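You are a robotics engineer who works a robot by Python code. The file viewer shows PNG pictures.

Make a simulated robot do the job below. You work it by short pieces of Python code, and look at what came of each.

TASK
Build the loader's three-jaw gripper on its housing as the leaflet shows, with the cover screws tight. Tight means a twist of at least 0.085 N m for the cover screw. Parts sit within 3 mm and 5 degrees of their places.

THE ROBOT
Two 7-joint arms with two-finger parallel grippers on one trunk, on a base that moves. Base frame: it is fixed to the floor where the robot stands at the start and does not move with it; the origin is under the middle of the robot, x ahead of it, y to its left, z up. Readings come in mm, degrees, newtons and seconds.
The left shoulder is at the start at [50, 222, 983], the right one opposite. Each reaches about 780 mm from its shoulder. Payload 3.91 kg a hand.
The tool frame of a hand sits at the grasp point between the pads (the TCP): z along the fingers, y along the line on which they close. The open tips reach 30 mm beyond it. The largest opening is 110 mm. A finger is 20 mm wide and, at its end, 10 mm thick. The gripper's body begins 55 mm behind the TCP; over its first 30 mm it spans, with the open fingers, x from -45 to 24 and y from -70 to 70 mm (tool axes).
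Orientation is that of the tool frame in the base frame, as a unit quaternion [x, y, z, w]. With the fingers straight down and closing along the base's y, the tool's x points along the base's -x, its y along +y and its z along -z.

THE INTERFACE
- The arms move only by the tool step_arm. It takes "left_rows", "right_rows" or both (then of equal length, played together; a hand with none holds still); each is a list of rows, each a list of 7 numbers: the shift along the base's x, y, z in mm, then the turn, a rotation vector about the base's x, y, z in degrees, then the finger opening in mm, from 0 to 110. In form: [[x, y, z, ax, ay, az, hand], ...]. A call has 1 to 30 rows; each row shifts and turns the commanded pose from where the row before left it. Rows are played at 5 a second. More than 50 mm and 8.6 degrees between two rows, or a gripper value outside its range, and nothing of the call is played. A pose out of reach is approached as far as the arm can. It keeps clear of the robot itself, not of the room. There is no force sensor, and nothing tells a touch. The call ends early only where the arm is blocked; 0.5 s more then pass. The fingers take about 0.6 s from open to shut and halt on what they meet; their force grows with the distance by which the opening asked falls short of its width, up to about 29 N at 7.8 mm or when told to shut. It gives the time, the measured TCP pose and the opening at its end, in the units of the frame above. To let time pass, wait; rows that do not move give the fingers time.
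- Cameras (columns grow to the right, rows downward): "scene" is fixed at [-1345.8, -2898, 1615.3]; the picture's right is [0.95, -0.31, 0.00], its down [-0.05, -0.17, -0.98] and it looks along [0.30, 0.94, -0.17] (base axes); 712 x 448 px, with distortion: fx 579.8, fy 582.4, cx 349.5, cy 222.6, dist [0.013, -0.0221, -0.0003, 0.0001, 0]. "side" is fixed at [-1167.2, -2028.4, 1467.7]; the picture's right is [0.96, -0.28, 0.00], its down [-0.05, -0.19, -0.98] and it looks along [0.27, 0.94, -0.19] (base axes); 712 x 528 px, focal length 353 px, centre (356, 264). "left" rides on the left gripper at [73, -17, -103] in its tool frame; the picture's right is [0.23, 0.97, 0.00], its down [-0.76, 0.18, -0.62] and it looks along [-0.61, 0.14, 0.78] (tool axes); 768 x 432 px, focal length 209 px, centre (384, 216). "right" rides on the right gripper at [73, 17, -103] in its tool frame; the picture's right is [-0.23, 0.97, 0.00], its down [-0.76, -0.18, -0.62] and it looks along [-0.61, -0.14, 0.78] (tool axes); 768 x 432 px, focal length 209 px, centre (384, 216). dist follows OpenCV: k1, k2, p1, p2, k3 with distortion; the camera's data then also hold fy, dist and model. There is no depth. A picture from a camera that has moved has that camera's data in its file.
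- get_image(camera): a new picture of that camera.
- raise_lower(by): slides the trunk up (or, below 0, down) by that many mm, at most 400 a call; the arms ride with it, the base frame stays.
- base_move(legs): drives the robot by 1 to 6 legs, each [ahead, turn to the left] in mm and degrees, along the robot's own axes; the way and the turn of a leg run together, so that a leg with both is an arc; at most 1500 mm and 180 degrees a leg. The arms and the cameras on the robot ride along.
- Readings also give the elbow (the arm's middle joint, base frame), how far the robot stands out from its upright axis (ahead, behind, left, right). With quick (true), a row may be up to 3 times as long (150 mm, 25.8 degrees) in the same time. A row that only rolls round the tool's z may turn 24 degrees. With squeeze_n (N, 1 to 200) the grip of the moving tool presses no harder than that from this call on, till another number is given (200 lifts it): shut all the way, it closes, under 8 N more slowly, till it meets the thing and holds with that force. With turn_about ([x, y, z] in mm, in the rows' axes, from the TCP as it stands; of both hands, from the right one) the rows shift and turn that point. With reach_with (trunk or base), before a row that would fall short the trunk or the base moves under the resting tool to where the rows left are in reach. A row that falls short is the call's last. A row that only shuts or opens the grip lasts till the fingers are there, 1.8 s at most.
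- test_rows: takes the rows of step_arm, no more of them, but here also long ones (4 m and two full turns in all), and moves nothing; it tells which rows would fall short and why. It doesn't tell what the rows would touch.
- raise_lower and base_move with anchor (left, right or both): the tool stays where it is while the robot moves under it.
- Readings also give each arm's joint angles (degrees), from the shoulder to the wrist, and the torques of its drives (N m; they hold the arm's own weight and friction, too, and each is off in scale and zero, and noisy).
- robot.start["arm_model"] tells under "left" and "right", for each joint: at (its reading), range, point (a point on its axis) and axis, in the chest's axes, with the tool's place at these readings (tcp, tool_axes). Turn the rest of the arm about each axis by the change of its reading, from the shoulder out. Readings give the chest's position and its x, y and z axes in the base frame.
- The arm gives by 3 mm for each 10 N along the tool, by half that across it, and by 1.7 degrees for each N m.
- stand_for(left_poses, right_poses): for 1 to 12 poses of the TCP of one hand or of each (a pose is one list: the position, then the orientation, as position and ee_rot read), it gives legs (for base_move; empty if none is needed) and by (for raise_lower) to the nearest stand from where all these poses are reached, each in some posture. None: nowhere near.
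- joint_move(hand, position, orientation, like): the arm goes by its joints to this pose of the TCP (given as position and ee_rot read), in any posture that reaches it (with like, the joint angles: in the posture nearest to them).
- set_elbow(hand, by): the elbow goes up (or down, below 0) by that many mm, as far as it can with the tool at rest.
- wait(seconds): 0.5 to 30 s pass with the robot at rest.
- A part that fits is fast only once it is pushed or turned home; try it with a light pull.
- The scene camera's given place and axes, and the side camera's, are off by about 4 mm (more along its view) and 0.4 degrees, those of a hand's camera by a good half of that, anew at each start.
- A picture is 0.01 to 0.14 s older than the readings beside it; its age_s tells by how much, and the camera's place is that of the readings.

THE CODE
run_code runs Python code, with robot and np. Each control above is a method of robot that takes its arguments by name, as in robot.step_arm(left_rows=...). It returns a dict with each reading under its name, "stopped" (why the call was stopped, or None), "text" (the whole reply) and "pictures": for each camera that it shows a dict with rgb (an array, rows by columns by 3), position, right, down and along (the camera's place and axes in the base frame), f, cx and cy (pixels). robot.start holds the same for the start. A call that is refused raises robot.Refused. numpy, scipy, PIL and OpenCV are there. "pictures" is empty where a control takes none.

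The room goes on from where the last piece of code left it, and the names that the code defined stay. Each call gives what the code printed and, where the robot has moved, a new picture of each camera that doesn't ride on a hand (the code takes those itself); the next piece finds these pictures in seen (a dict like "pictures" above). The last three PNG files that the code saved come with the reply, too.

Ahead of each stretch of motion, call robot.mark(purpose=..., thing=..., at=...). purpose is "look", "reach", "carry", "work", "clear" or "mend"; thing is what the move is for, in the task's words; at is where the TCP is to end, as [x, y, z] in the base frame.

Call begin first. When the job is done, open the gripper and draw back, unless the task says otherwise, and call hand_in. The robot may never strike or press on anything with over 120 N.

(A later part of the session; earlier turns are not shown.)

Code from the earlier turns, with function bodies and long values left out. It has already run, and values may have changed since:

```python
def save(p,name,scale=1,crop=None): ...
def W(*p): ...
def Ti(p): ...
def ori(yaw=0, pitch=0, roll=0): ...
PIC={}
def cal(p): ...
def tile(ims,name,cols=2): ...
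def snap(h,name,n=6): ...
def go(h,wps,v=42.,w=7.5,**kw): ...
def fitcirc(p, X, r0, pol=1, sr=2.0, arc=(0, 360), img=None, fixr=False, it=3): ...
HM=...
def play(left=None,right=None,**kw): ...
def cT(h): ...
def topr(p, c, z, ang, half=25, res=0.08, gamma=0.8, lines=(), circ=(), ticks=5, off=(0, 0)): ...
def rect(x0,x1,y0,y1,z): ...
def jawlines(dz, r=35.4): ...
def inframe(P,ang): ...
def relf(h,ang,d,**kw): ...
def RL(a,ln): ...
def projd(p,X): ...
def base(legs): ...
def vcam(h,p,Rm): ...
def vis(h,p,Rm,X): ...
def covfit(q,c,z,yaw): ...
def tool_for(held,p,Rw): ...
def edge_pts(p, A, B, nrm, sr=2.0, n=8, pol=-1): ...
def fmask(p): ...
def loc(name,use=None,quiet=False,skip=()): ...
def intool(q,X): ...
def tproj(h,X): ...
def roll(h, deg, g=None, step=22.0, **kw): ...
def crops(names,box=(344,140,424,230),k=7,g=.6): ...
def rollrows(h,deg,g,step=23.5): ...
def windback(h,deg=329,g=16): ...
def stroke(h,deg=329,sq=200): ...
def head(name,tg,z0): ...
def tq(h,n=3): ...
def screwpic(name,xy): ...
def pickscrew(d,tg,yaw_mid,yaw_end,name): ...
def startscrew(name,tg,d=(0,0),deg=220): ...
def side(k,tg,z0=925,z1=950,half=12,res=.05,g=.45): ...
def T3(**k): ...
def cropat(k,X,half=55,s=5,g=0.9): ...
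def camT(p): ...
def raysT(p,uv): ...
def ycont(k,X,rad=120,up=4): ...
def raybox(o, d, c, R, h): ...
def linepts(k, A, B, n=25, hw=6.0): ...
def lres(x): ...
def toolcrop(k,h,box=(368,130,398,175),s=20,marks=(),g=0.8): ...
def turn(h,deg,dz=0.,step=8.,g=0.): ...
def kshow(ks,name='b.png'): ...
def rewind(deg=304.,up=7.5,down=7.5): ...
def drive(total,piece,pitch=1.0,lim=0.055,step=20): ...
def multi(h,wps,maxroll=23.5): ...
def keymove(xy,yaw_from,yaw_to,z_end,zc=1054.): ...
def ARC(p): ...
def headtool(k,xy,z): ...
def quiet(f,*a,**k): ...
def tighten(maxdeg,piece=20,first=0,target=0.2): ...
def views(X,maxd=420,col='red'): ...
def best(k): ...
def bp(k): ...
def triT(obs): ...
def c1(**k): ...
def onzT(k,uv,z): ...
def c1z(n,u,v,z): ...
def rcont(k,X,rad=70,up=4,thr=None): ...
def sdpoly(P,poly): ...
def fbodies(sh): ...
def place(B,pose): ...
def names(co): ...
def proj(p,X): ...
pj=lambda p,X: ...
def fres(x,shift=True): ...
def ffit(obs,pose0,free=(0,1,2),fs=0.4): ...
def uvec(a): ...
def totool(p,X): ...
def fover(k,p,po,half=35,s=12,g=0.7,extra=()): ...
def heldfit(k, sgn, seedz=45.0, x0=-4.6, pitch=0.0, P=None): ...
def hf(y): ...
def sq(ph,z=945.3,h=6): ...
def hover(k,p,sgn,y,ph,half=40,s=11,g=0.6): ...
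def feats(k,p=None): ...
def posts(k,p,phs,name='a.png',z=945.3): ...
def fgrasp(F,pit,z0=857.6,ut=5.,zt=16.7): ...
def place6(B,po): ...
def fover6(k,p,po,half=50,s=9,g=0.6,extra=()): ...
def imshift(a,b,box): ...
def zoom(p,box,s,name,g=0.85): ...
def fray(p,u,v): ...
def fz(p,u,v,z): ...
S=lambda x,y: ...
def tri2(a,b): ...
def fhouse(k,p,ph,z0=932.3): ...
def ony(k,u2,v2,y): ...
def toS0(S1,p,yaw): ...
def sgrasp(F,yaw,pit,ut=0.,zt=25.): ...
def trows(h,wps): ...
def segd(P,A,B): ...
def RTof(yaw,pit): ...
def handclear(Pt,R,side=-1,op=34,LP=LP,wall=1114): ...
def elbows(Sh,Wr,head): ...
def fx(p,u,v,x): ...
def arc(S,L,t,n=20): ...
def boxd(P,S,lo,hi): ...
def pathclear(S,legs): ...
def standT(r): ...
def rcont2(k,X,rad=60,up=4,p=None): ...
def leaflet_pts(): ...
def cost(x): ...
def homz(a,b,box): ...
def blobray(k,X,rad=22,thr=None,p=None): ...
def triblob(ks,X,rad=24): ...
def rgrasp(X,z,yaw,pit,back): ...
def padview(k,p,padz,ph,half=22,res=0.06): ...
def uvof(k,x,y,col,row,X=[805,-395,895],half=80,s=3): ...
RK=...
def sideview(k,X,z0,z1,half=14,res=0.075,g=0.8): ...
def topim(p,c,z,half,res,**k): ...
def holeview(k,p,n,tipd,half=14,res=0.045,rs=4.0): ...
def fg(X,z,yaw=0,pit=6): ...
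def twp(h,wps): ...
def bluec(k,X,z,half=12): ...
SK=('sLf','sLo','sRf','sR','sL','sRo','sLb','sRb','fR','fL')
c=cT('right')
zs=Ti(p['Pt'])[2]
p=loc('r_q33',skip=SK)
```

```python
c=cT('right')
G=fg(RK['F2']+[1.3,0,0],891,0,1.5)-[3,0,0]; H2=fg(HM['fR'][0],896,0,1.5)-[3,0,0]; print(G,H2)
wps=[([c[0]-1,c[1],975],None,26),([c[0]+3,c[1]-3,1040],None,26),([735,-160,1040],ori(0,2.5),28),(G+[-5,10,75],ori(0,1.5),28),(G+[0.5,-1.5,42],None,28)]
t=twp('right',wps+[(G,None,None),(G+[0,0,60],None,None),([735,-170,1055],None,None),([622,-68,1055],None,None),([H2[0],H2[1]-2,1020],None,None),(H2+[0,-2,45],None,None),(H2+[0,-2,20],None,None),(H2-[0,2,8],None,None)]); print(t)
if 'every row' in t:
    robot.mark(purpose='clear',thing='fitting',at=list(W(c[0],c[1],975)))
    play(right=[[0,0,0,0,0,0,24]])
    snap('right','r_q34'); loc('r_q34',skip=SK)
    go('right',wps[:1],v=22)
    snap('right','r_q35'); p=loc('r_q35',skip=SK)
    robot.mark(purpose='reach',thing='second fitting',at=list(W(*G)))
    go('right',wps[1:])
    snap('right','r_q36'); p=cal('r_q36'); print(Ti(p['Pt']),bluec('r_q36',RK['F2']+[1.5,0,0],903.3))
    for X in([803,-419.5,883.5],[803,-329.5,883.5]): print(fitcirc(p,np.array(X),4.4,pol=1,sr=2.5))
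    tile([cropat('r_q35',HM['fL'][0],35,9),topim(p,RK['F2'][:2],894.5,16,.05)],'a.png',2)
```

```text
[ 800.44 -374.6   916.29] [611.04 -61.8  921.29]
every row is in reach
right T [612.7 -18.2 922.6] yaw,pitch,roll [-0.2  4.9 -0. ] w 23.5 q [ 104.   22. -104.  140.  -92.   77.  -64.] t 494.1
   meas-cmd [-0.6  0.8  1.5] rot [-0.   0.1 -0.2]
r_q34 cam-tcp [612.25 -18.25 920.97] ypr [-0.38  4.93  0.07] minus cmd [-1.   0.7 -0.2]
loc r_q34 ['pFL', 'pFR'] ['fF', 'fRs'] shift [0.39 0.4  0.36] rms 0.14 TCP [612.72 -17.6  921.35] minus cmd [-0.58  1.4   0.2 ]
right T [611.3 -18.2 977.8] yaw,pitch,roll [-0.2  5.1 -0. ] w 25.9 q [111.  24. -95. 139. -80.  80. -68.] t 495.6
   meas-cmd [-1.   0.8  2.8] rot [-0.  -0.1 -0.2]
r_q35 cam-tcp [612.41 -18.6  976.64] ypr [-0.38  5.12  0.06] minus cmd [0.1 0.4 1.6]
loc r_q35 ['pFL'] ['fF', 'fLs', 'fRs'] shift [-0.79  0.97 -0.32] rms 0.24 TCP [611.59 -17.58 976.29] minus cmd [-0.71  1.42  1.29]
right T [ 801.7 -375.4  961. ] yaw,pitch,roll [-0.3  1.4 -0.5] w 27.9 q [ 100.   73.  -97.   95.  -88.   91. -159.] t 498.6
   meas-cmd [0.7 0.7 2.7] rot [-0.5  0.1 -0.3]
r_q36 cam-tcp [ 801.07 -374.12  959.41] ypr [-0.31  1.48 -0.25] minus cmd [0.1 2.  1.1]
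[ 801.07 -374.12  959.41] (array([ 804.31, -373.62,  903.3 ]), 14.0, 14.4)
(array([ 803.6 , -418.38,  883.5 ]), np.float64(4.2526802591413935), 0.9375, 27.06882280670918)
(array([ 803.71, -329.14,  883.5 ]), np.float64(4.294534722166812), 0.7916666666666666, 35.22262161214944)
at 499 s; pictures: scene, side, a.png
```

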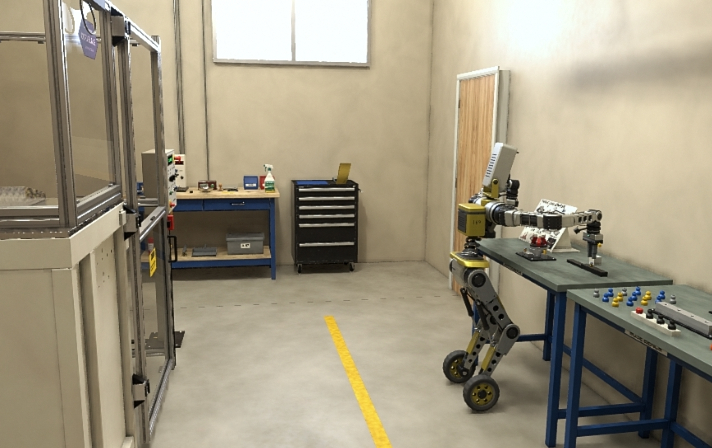

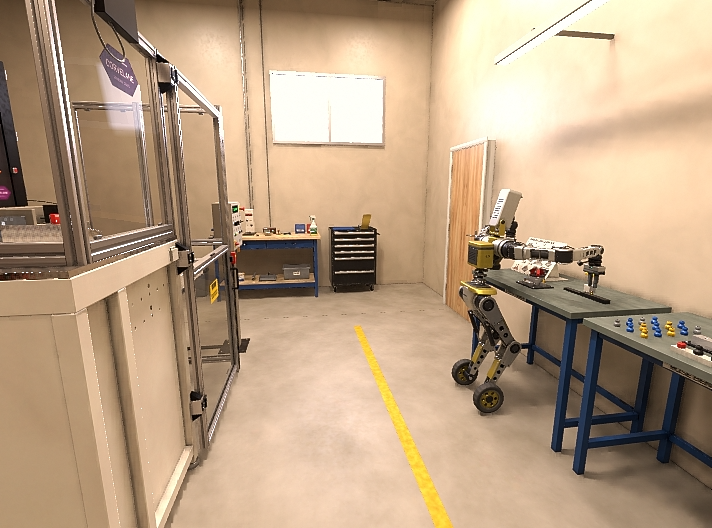

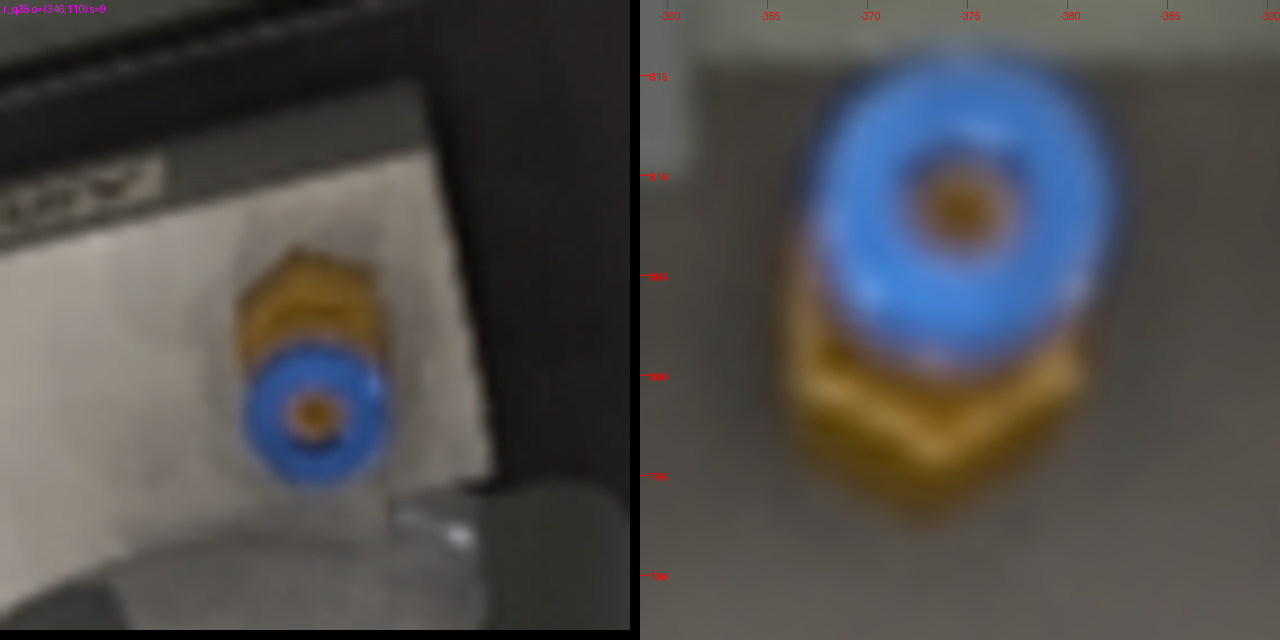

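```python
c=cT('right'); G=np.array([c[0]-0.6,c[1]+0.9,915.6])
go('right',[(G+[0,0,24],None,26),(G,None,24)],v=14)
snap('right','r_q37'); p=cal('r_q37'); print(Ti(p['Pt']),bluec('r_q37',RK['F2']+[1.5,0,0],903.3))
tile([topim(p,RK['F2'][:2],z,16,.05) for z in(883.5,894.5,904)],'a.png',3)
```

```text
right T [ 801.4 -374.7  917.1] yaw,pitch,roll [ 0.2  1.6 -0.4] w 24.9 q [  95.   73.  -99.   96.  -90.   84. -158.] t 500.0
   meas-cmd [1.  0.5 1.5] rot [-0.4 -0.1  0.2]
r_q37 cam-tcp [ 799.67 -375.09  916.88] ypr [-0.05  1.58 -0.35] minus cmd [-0.7  0.1  1.3]
[ 799.67 -375.09  916.88] (array([ 803.91, -376.13,  903.3 ]), 12.8, 13.4)
at 500 s; pictures: scene, side, a.png
```

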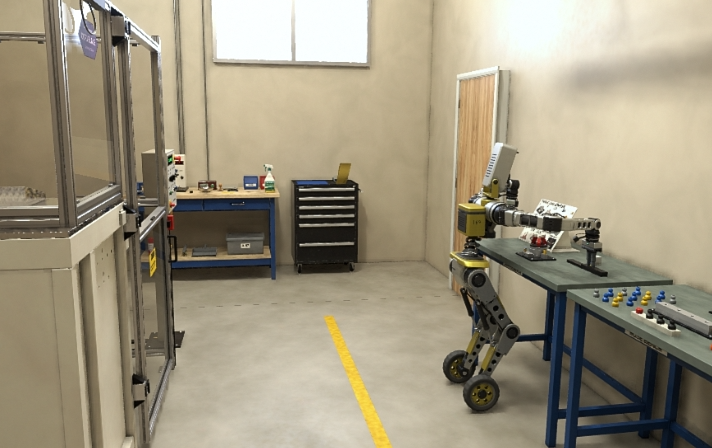

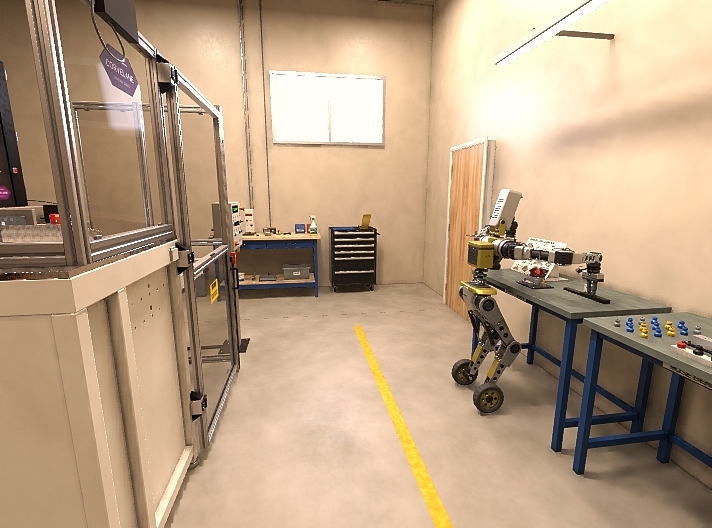

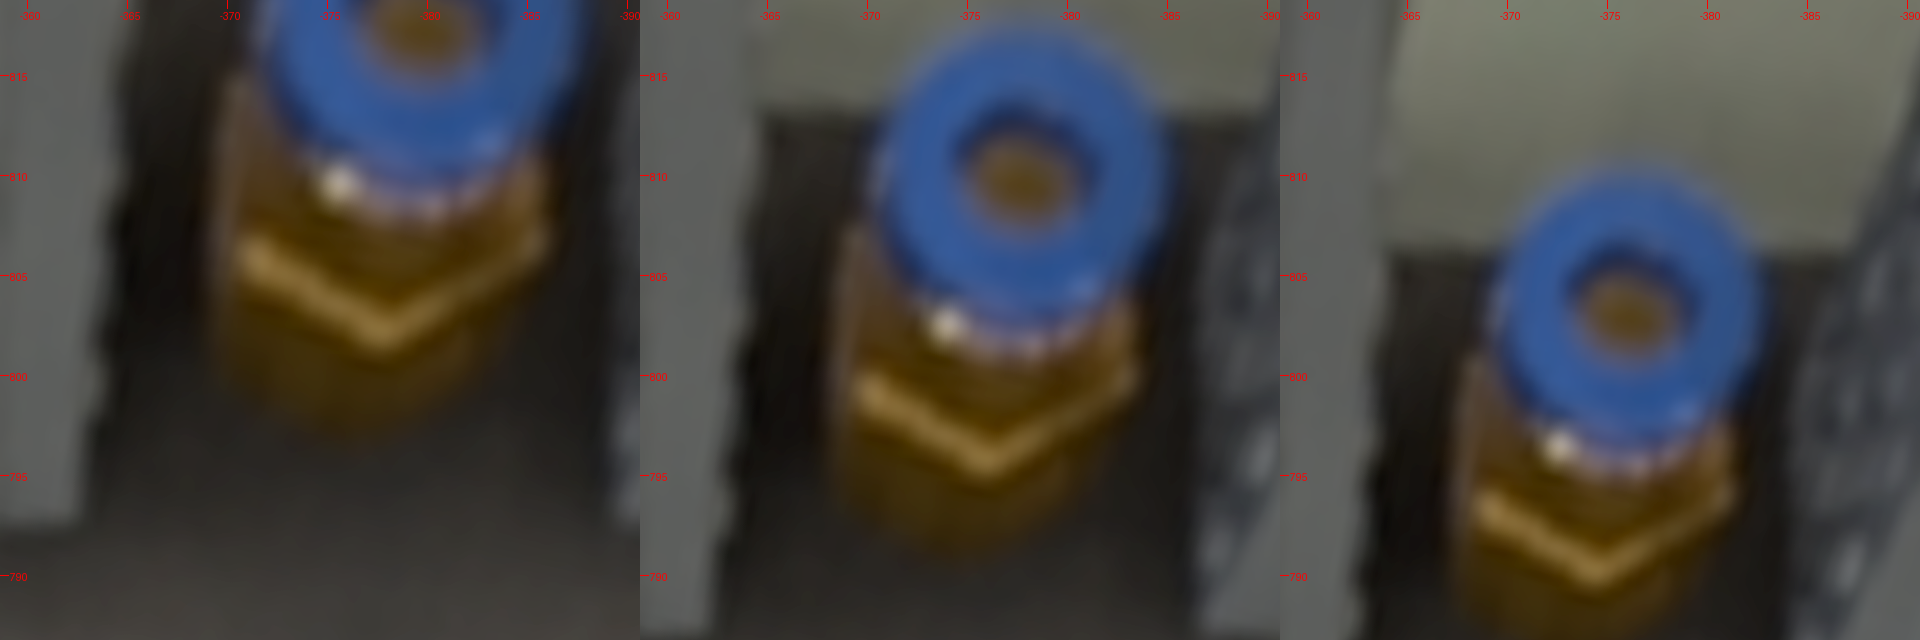

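```python
play(right=[[0]*6+[0]],squeeze_n=10)
play(right=[[0]*6+[0]],squeeze_n=200)
snap('right','r_q38'); p=cal('r_q38'); print(Ti(p['Pt']),bluec('r_q38',RK['F2']+[1.5,0,0],903.3))
c=cT('right')
robot.mark(purpose='carry',thing='fitting to the front block',at=list(W(611,-61.8,950)))
go('right',[(c+[0,0,24],None,None),(c+[0,0,50],None,None)],v=14)
snap('right','r_q39'); p=cal('r_q39'); t=Ti(p['Pt'])
tile([toolcrop(k,'right',box=(353,135,413,215),s=10) for k in('r_q37','r_q38','r_q39')],'a.png',3)
f=fitcirc(p,np.array([804,-375,883.5]),4.4,pol=1,sr=2.5); print(f,(f[0]-t) if f else None)
tile([sideview('r_q39',t+[3.9,-0.7,-40],t[2]-60,t[2]+2),sideview('r_q27',Ti(cal('r_q27')['Pt'])+[2.1,-0.7,-40],Ti(cal('r_q27')['Pt'])[2]-60,Ti(cal('r_q27')['Pt'])[2]+2)],'b.png',2)
```

```text
right T [ 801.3 -374.8  917.1] yaw,pitch,roll [ 0.2  1.7 -0.3] w 15.1 q [  95.   73.  -99.   96.  -90.   84. -158.] t 501.1
   meas-cmd [0.9 0.4 1.5] rot [-0.3 -0.2  0.2]
right T [ 801.3 -374.7  917.1] yaw,pitch,roll [-0.1  1.5 -0.7] w 14.6 q [  95.   73.  -99.   96.  -90.   84. -158.] t 501.8
   meas-cmd [0.9 0.5 1.5] rot [-0.7 -0.  -0.1]
r_q38 cam-tcp [ 799.82 -374.48  916.91] ypr [-0.03  1.56 -0.55] minus cmd [-0.5  0.7  1.3]
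[ 799.82 -374.48  916.91] (array([ 804.25, -375.43,  903.3 ]), 10.7, 12.3)
right T [ 799.4 -374.7  967.7] yaw,pitch,roll [ 0.2  1.6 -0.4] w 14.6 q [  99.   73.  -95.   96.  -88.   92. -158.] t 503.1
   meas-cmd [-0.9  0.5  2.1] rot [-0.4 -0.1  0.2]
r_q39 cam-tcp [ 800.16 -373.06  968.3 ] ypr [ 0.11  1.58 -0.44] minus cmd [-0.2  2.1  2.7]
(array([ 804.71, -374.42,  883.5 ]), np.float64(4.250598859571168), 0.7708333333333334, 35.374602570448985) [  4.55  -1.36 -84.8 ]
at 503 s; pictures: scene, side, a.png, b.png
```

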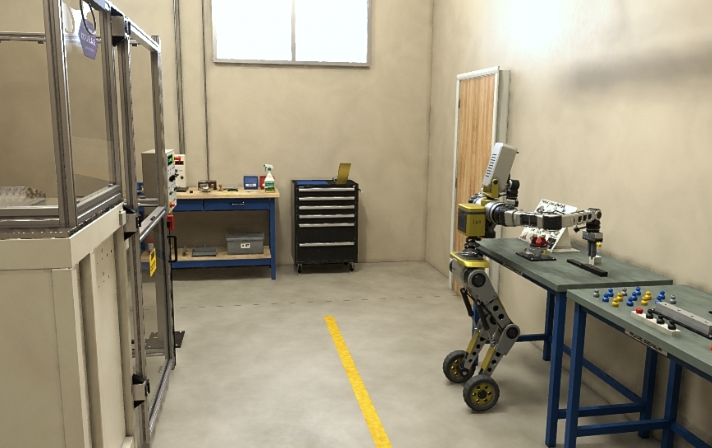

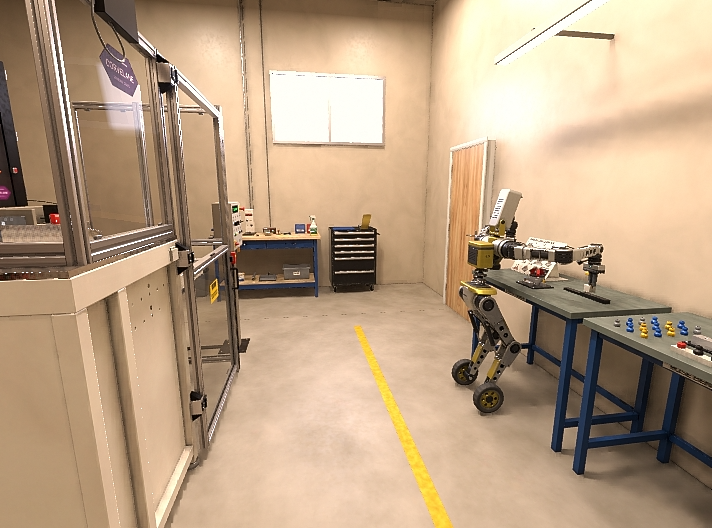

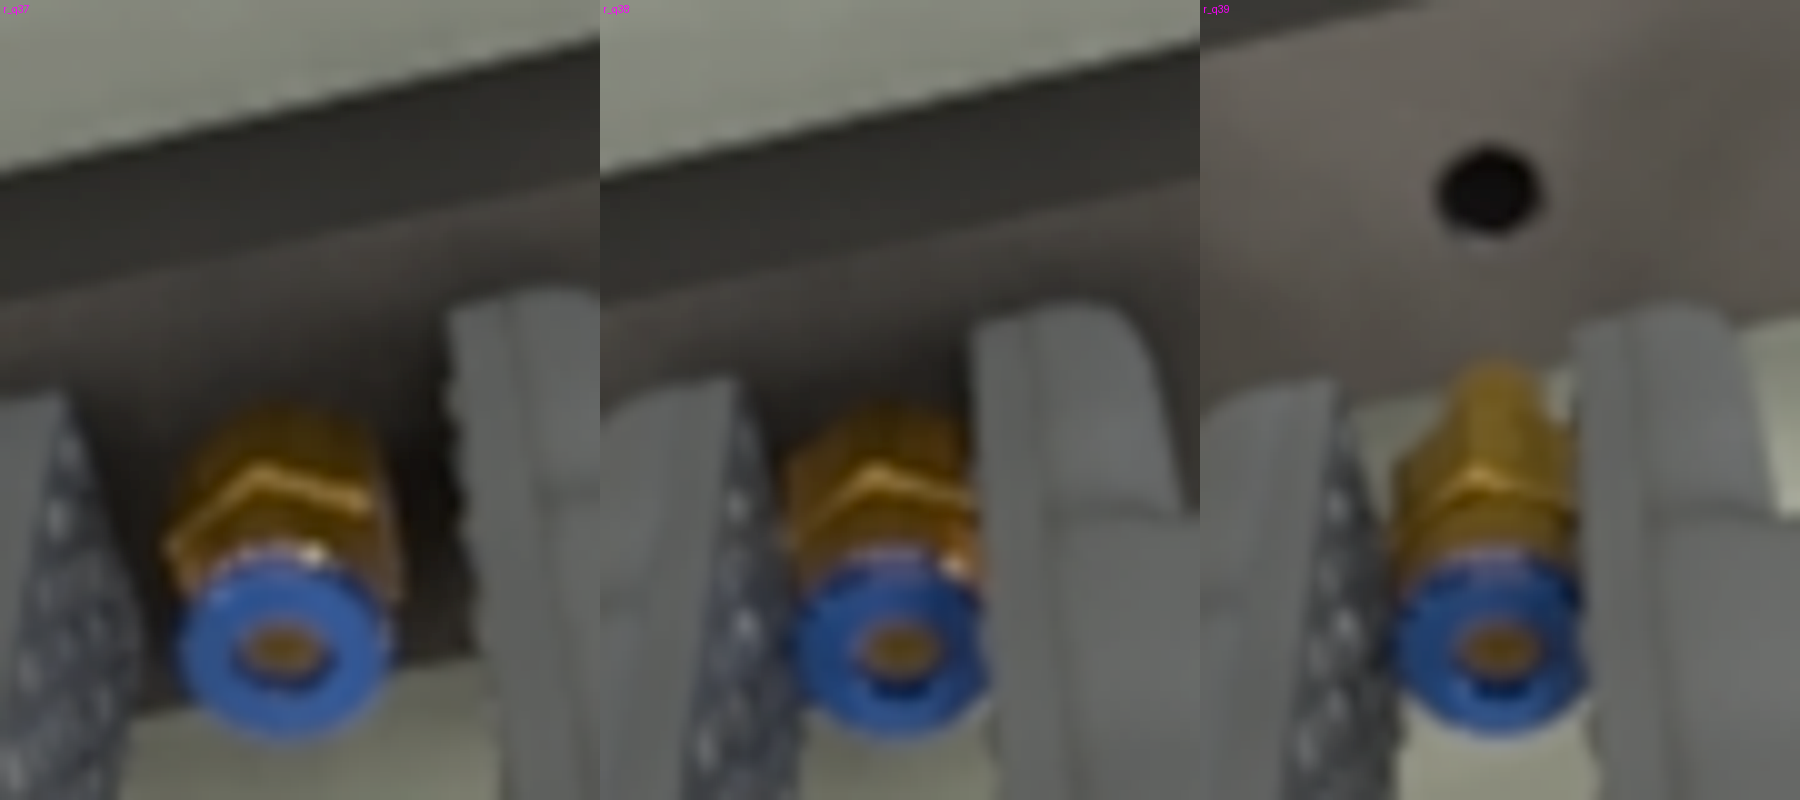

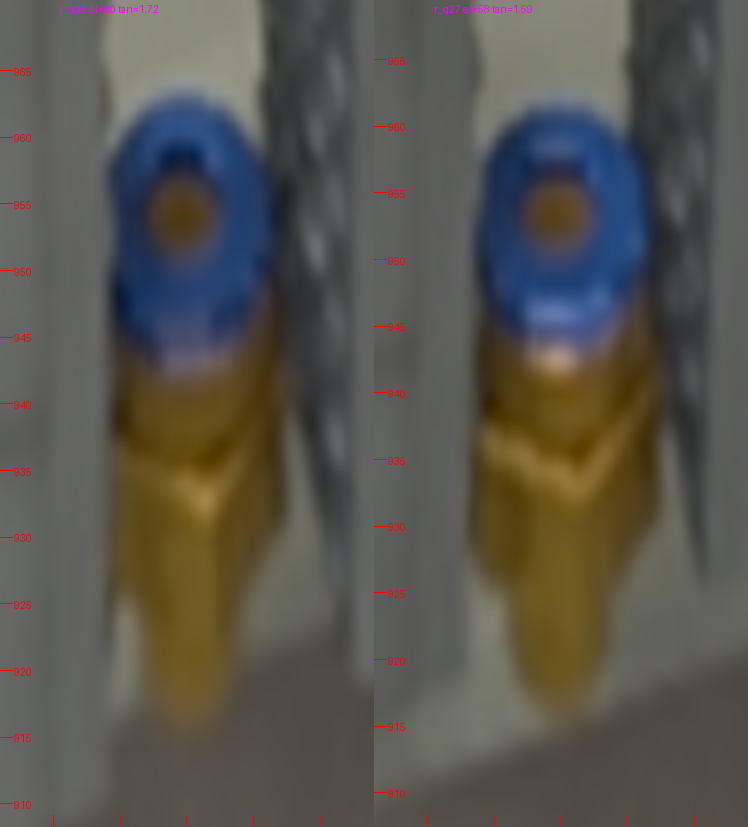

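```python
go('right',[([735,-170,1055],None,None),([620,-68,1055],None,None),([611,-63.1,1020],None,None),([611,-63.1,948],None,None)])
snap('right','r_q40'); p=loc('r_q40',skip=SK); save(PIC['r_q40'],'b.png',2)
tile(holeview('r_q40',p,'fR',46.7,rs=3.7),'a.png',2)
```

```text
right T [611.4 -62.2 950.4] yaw,pitch,roll [ 0.   1.4 -0. ] w 14.6 q [ 106.   36. -100.  143.  -84.   80.  -74.] t 506.1
   meas-cmd [0.4 0.9 2.4] rot [-0.   0.1  0. ]
r_q40 cam-tcp [610.18 -61.42 949.32] ypr [-0.12  1.34 -0.21] minus cmd [-0.8  1.7  1.3]
loc r_q40 ['pFL', 'pFR'] ['fF', 'fLs'] shift [ 0.46  0.3  -0.94] rms 0.25 TCP [610.69 -60.98 948.38] minus cmd [-0.31  2.12  0.38]
at 506 s; pictures: scene, side, b.png, a.png
```

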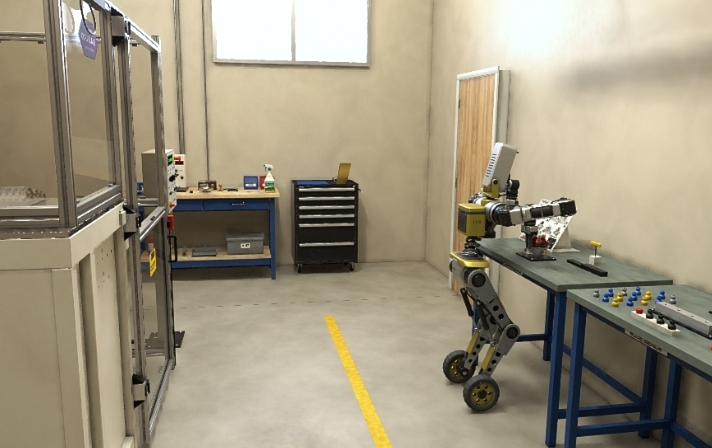

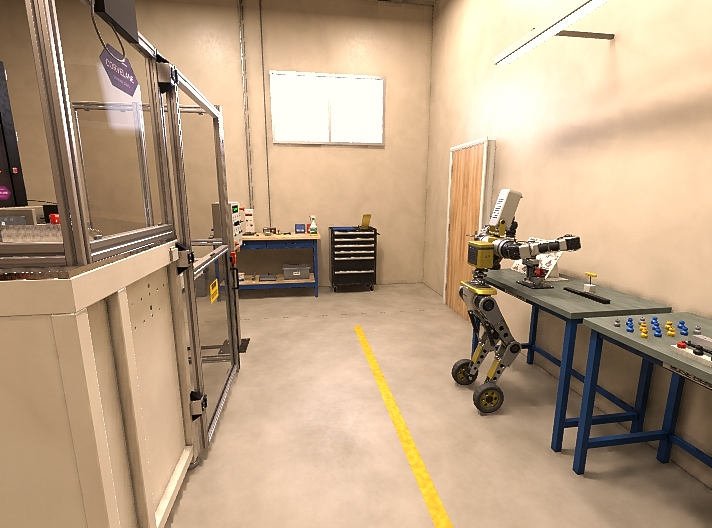

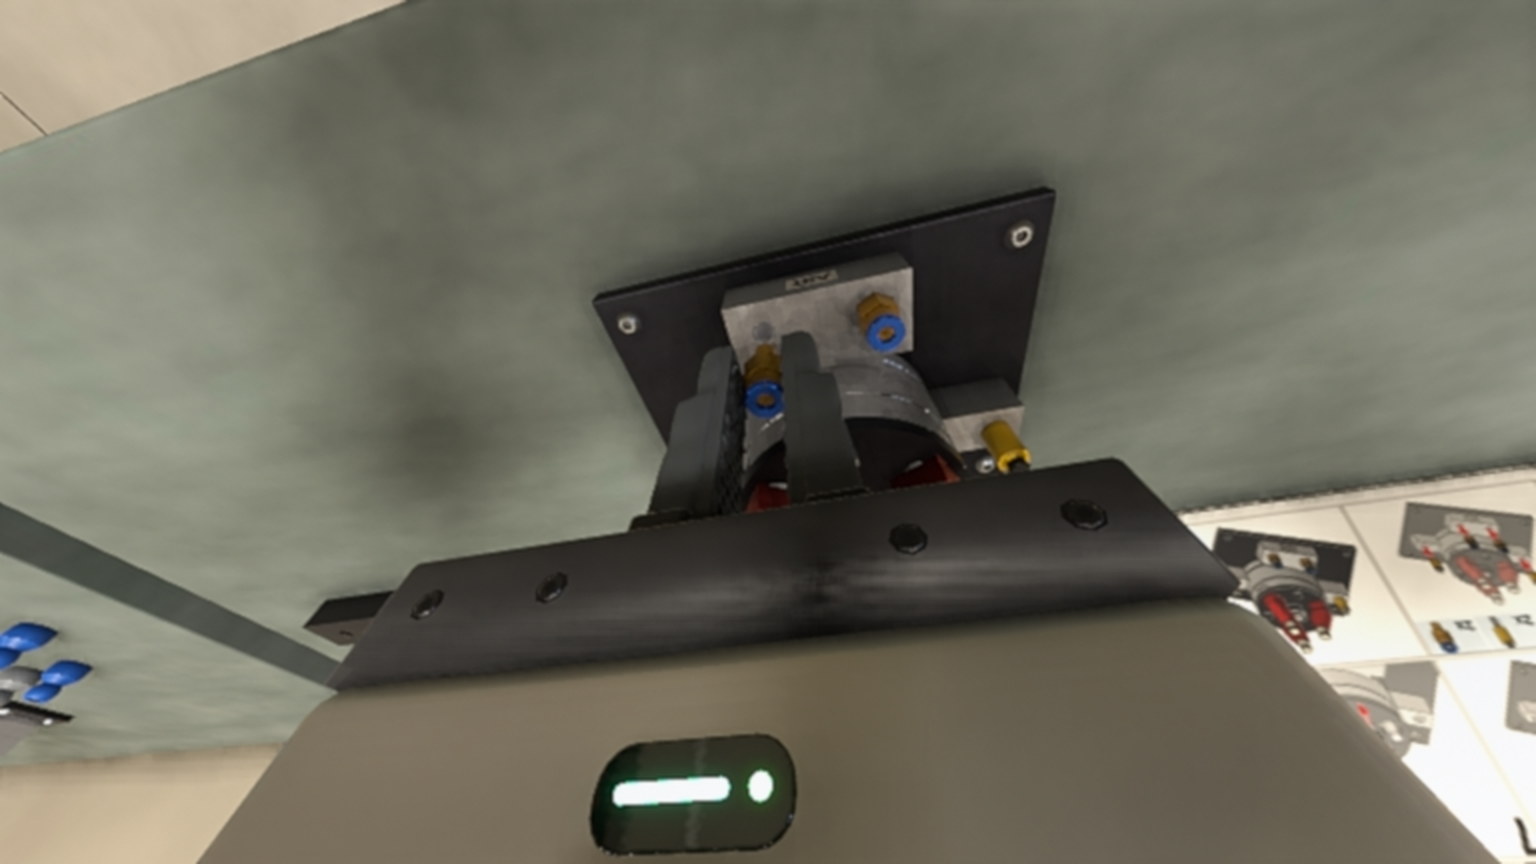

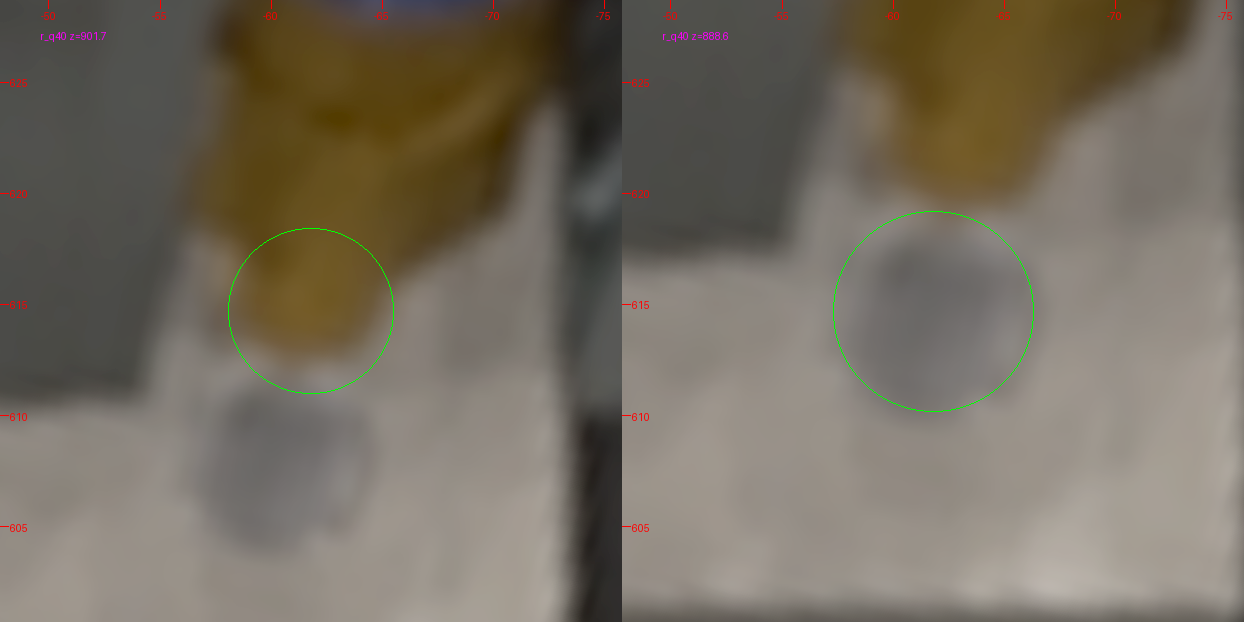

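```python
c=cT('right')
go('right',[(c+[0,-0.3,-6],None,None),([c[0],c[1]-0.3,930.5],None,None)],v=5)
snap('right','r_q41'); p=loc('r_q41',skip=SK)
tile(holeview('r_q41',p,'fR',33.4,rs=7),'a.png',2)
if Ti(p['Pt'])[2]<932.8:
    c=cT('right')
    robot.mark(purpose='work',thing='press the fitting home',at=list(W(c[0],c[1],922)))
    go('right',[([c[0],c[1],920],None,None)],v=3)
    snap('right','r_q42'); p=loc('r_q42',skip=SK)
    tile(holeview('r_q42',p,'fR',33.4,rs=7),'b.png',2)
```

```text
right T [610.7 -63.  931.7] yaw,pitch,roll [ 0.   1.4 -0. ] w 14.6 q [ 103.   35. -102.  144.  -88.   79.  -74.] t 507.5
   meas-cmd [-0.3  0.4  1.2] rot [-0.   0.1  0. ]
r_q41 cam-tcp [609.97 -61.33 932.28] ypr [-0.13  1.27 -0.09] minus cmd [-1.   2.1  1.8]
loc r_q41 ['pFL', 'pFR'] ['fF', 'fLs'] shift [ 0.53 -0.2  -1.16] rms 0.22 TCP [610.52 -61.51 931.13] minus cmd [-0.48  1.89  0.63]
right T [610.3 -62.6 924.3] yaw,pitch,roll [0.  1.3 0.1] w 14.6 q [ 102.   35. -104.  144.  -90.   79.  -73.] t 508.6
   meas-cmd [-0.7  0.8  4.3] rot [0.1 0.2 0. ]
r_q42 cam-tcp [611.02 -62.25 924.36] ypr [-0.06  1.26 -0.06] minus cmd [0.  1.1 4.4]
loc r_q42 ['pFL', 'pFR'] ['fF', 'fLs'] shift [-0.79  0.84 -1.75] rms 0.27 TCP [610.22 -61.37 922.59] minus cmd [-0.78  2.03  2.59]
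at 509 s; pictures: scene, side, a.png, b.png
```

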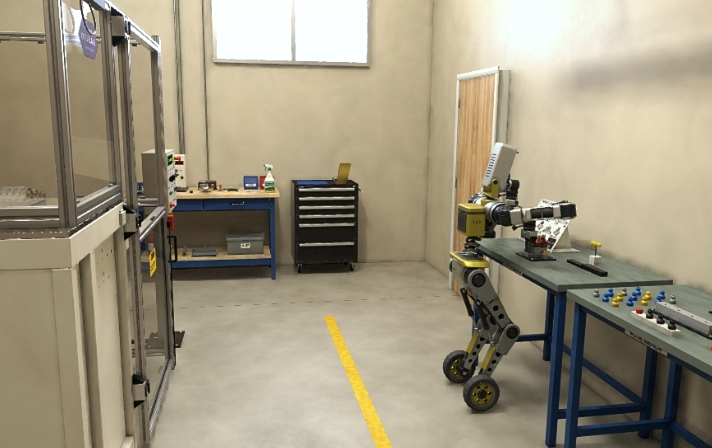

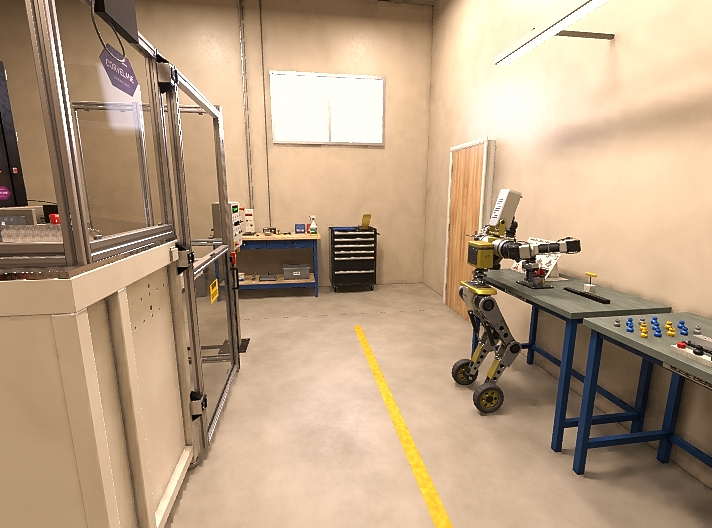

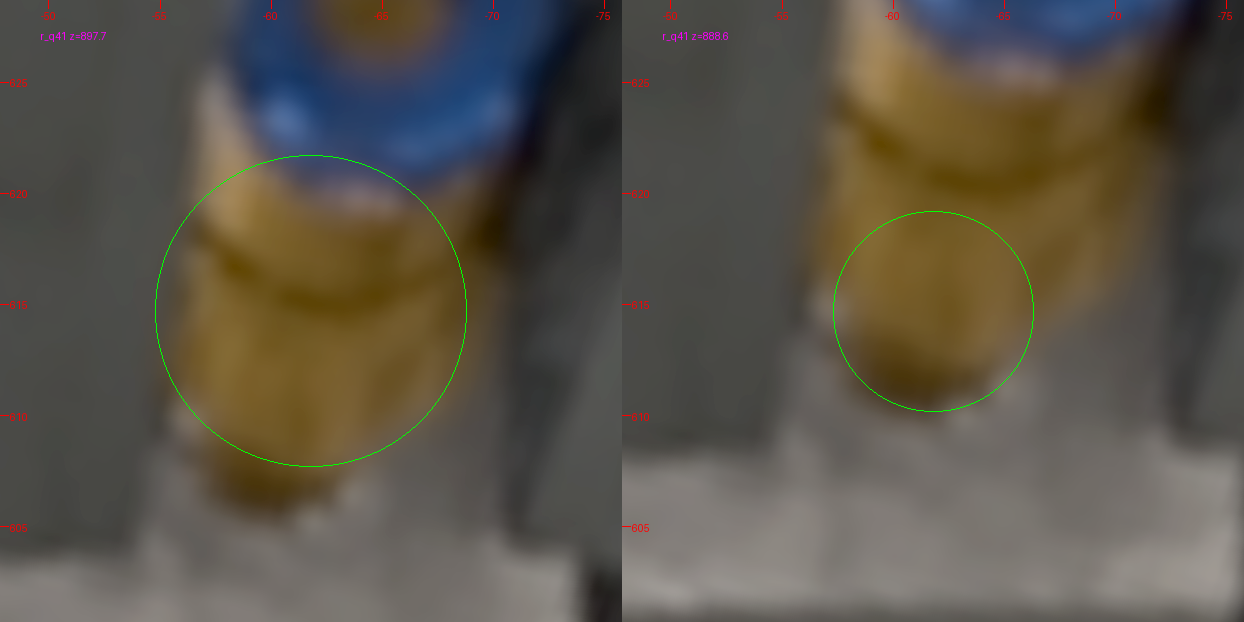

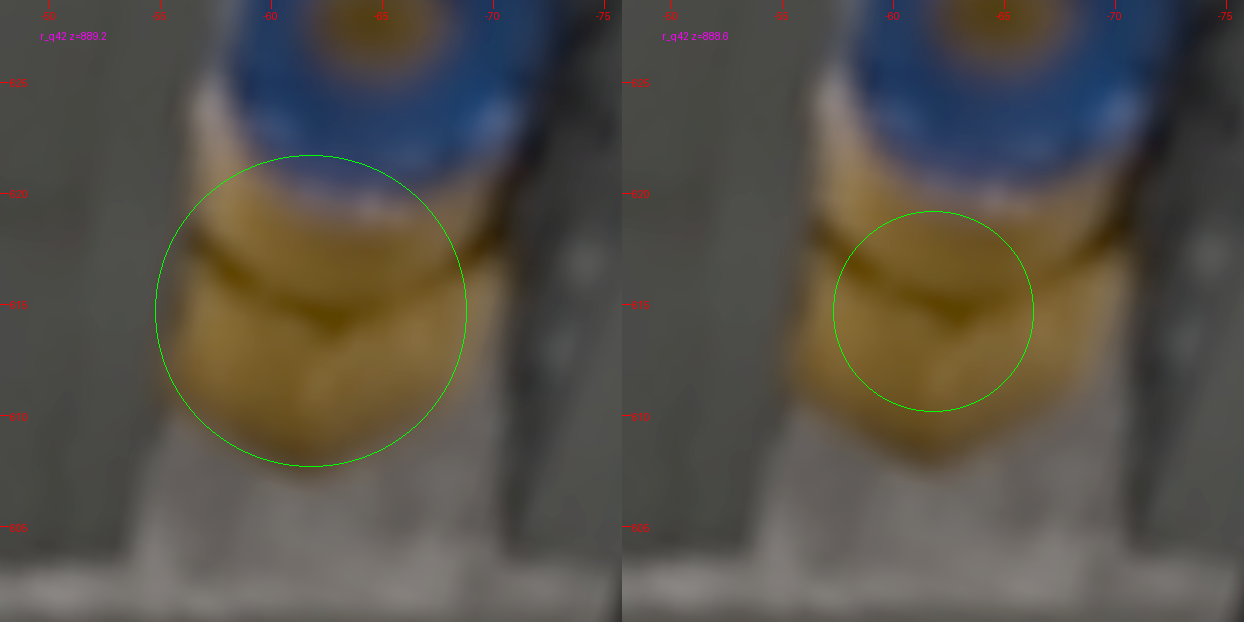

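```python
c=cT('right')
go('right',[([c[0],c[1],914.8],None,None)],v=2.7)
snap('right','r_q43'); p=loc('r_q43',skip=SK); zs=Ti(p['Pt'])[2]
robot.mark(purpose='work',thing='light pull on the fitting',at=list(W(c[0],c[1],923)))
go('right',[([c[0],c[1],zs+1.9],None,None)],v=4.5)
snap('right','r_q44'); p=loc('r_q44',skip=SK)
print('shift of plate in picture',imshift('r_q43','r_q44',(290,160,325,200)),imshift('r_q43','r_q44',(510,115,560,160)))
tile([toolcrop(k,'right',box=(353,145,413,215),s=10) for k in('r_q42','r_q43','r_q44')],'a.png',3)
```

```text
right T [611.3 -63.2 921.4] yaw,pitch,roll [ 0.   1.6 -0.1] w 14.6 q [ 102.   35. -104.  144.  -91.   79.  -73.] t 509.4
   meas-cmd [0.3 0.2 6.6] rot [-0.1 -0.1  0. ]
r_q43 cam-tcp [610.97 -61.97 920.66] ypr [0.04 1.5  0.01] minus cmd [-0.   1.4  5.9]
loc r_q43 ['pFL', 'pFR'] ['fF', 'fLs'] shift [-0.37  0.42 -0.23] rms 0.34 TCP [610.59 -61.54 920.42] minus cmd [-0.41  1.86  5.62]
right T [611.5 -63.2 921.4] yaw,pitch,roll [ 0.   1.3 -0.1] w 14.6 q [ 102.   35. -104.  144.  -91.   79.  -73.] t 510.1
   meas-cmd [ 0.5  0.2 -0.9] rot [-0.1  0.2  0. ]
r_q44 cam-tcp [610.41 -61.87 920.73] ypr [-0.15  1.24 -0.02] minus cmd [-0.6  1.5 -1.6]
loc r_q44 ['pFL', 'pFR'] ['fF', 'fLs'] shift [ 0.22  0.31 -0.26] rms 0.41 TCP [610.66 -61.46 920.48] minus cmd [-0.34  1.94 -1.85]
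shift of plate in picture [0.01 0.09] [-0.05  0.05]
at 510 s; pictures: scene, side, a.png
```

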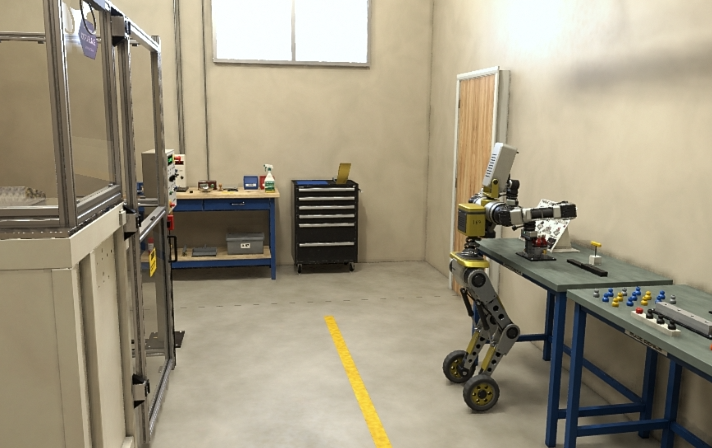

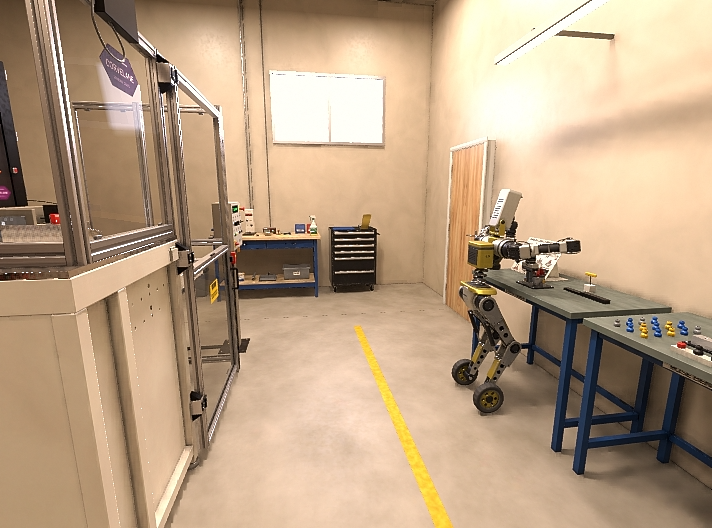

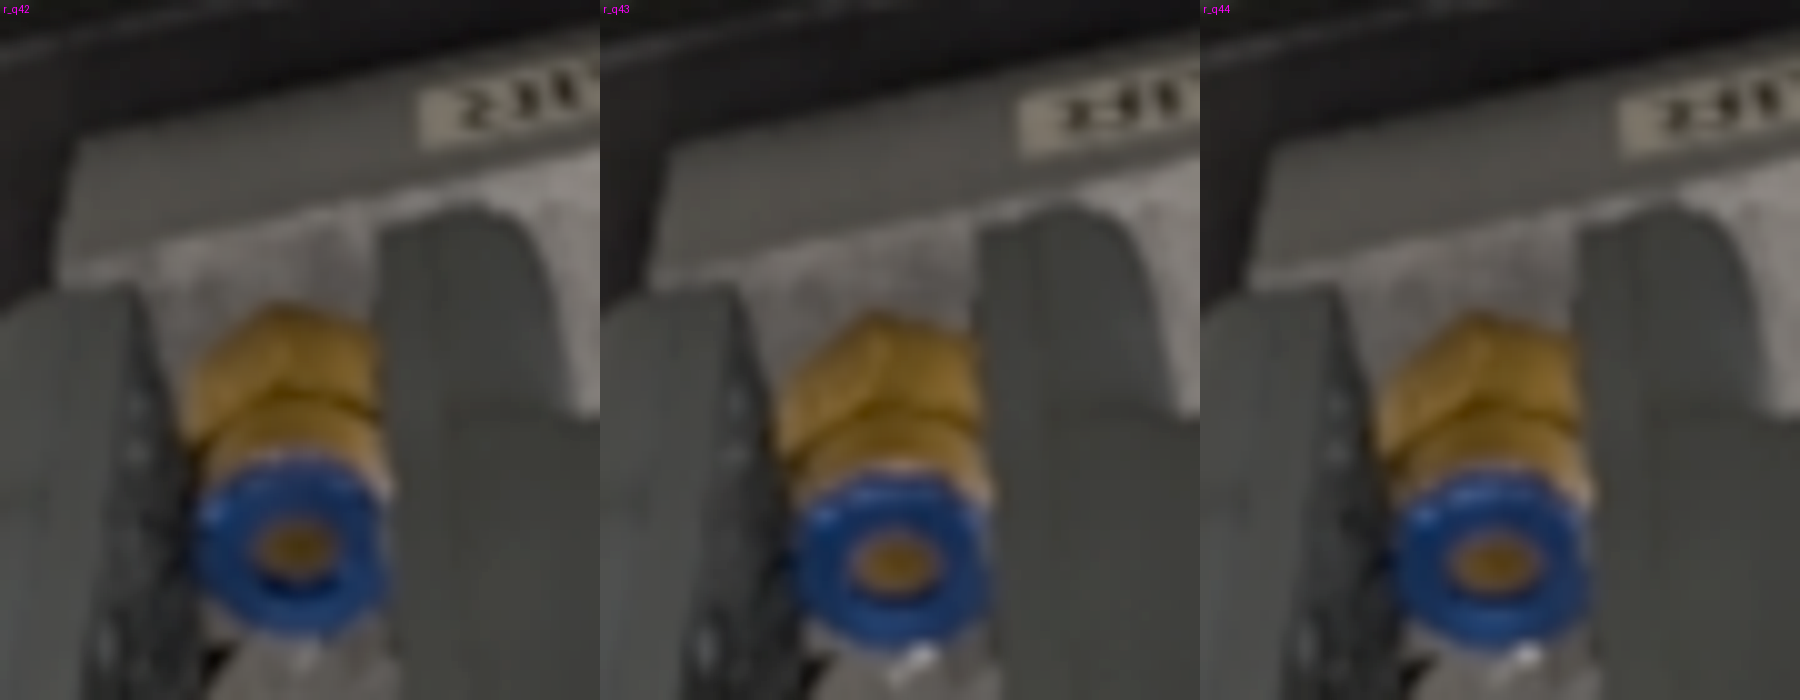

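```python
c=cT('right')
wps=[([c[0],c[1],975],None,26),([c[0]+2,c[1],1060],None,40)]
t=twp('right',wps+[([690,-250,1080],None,None)]); print(t)
robot.mark(purpose='clear',thing='fitting',at=list(W(c[0]+2,c[1],1060)))
play(right=[[0,0,0,0,0,0,24]])
snap('right','r_q45'); loc('r_q45',skip=SK)
go('right',wps,v=26)
snap('right','r_q46'); p=loc('r_q46',skip=('sR','sL','fR','fL'))
cropat('r_q46',[665,-40,915],100,6).save('a.png')
snap('left','l_end'); save(PIC['l_end'],'b.png',2)
```

```text
every row is in reach
right T [611.3 -62.5 923.7] yaw,pitch,roll [-0.1  1.7 -0.1] w 23.6 q [ 102.   35. -103.  144.  -91.   79.  -73.] t 510.7
   meas-cmd [0.3 0.9 1.4] rot [-0.1 -0.2 -0.1]
r_q45 cam-tcp [609.74 -62.22 923.37] ypr [-0.11  1.57 -0.04] minus cmd [-1.3  1.2  1.1]
loc r_q45 ['pFL', 'pFR'] ['fF', 'fLs'] shift [ 1.01  0.6  -0.18] rms 0.35 TCP [610.79 -61.5  923.2 ] minus cmd [-0.21  1.9   0.88]
right T [ 613.3  -62.2 1061.9] yaw,pitch,roll [ 0.2  1.3 -0.3] w 42.4 q [119.  38. -85. 136. -59.  90. -82.] t 512.7
   meas-cmd [0.3 1.2 1.9] rot [-0.3  0.2  0.2]
r_q46 cam-tcp [ 612.4   -62.62 1061.56] ypr [ 0.01  1.28 -0.3 ] minus cmd [-0.6  0.8  1.6]
loc r_q46 ['pFL', 'pFR', 'pBR'] ['fF', 'fLs', 'fRs', 'sLb', 'sLf', 'sLo'] shift [-0.26  0.62 -0.21] rms 0.43 TCP [ 612.16  -61.85 1061.34] minus cmd [-0.84  1.55  1.34]
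l_end cam-tcp [ 621.95  229.74 1057.8 ] ypr [-24.59  -5.26   0.19] minus cmd [ 1.9 -0.3 -2.2]
at 513 s; pictures: scene, side, a.png, b.png
```

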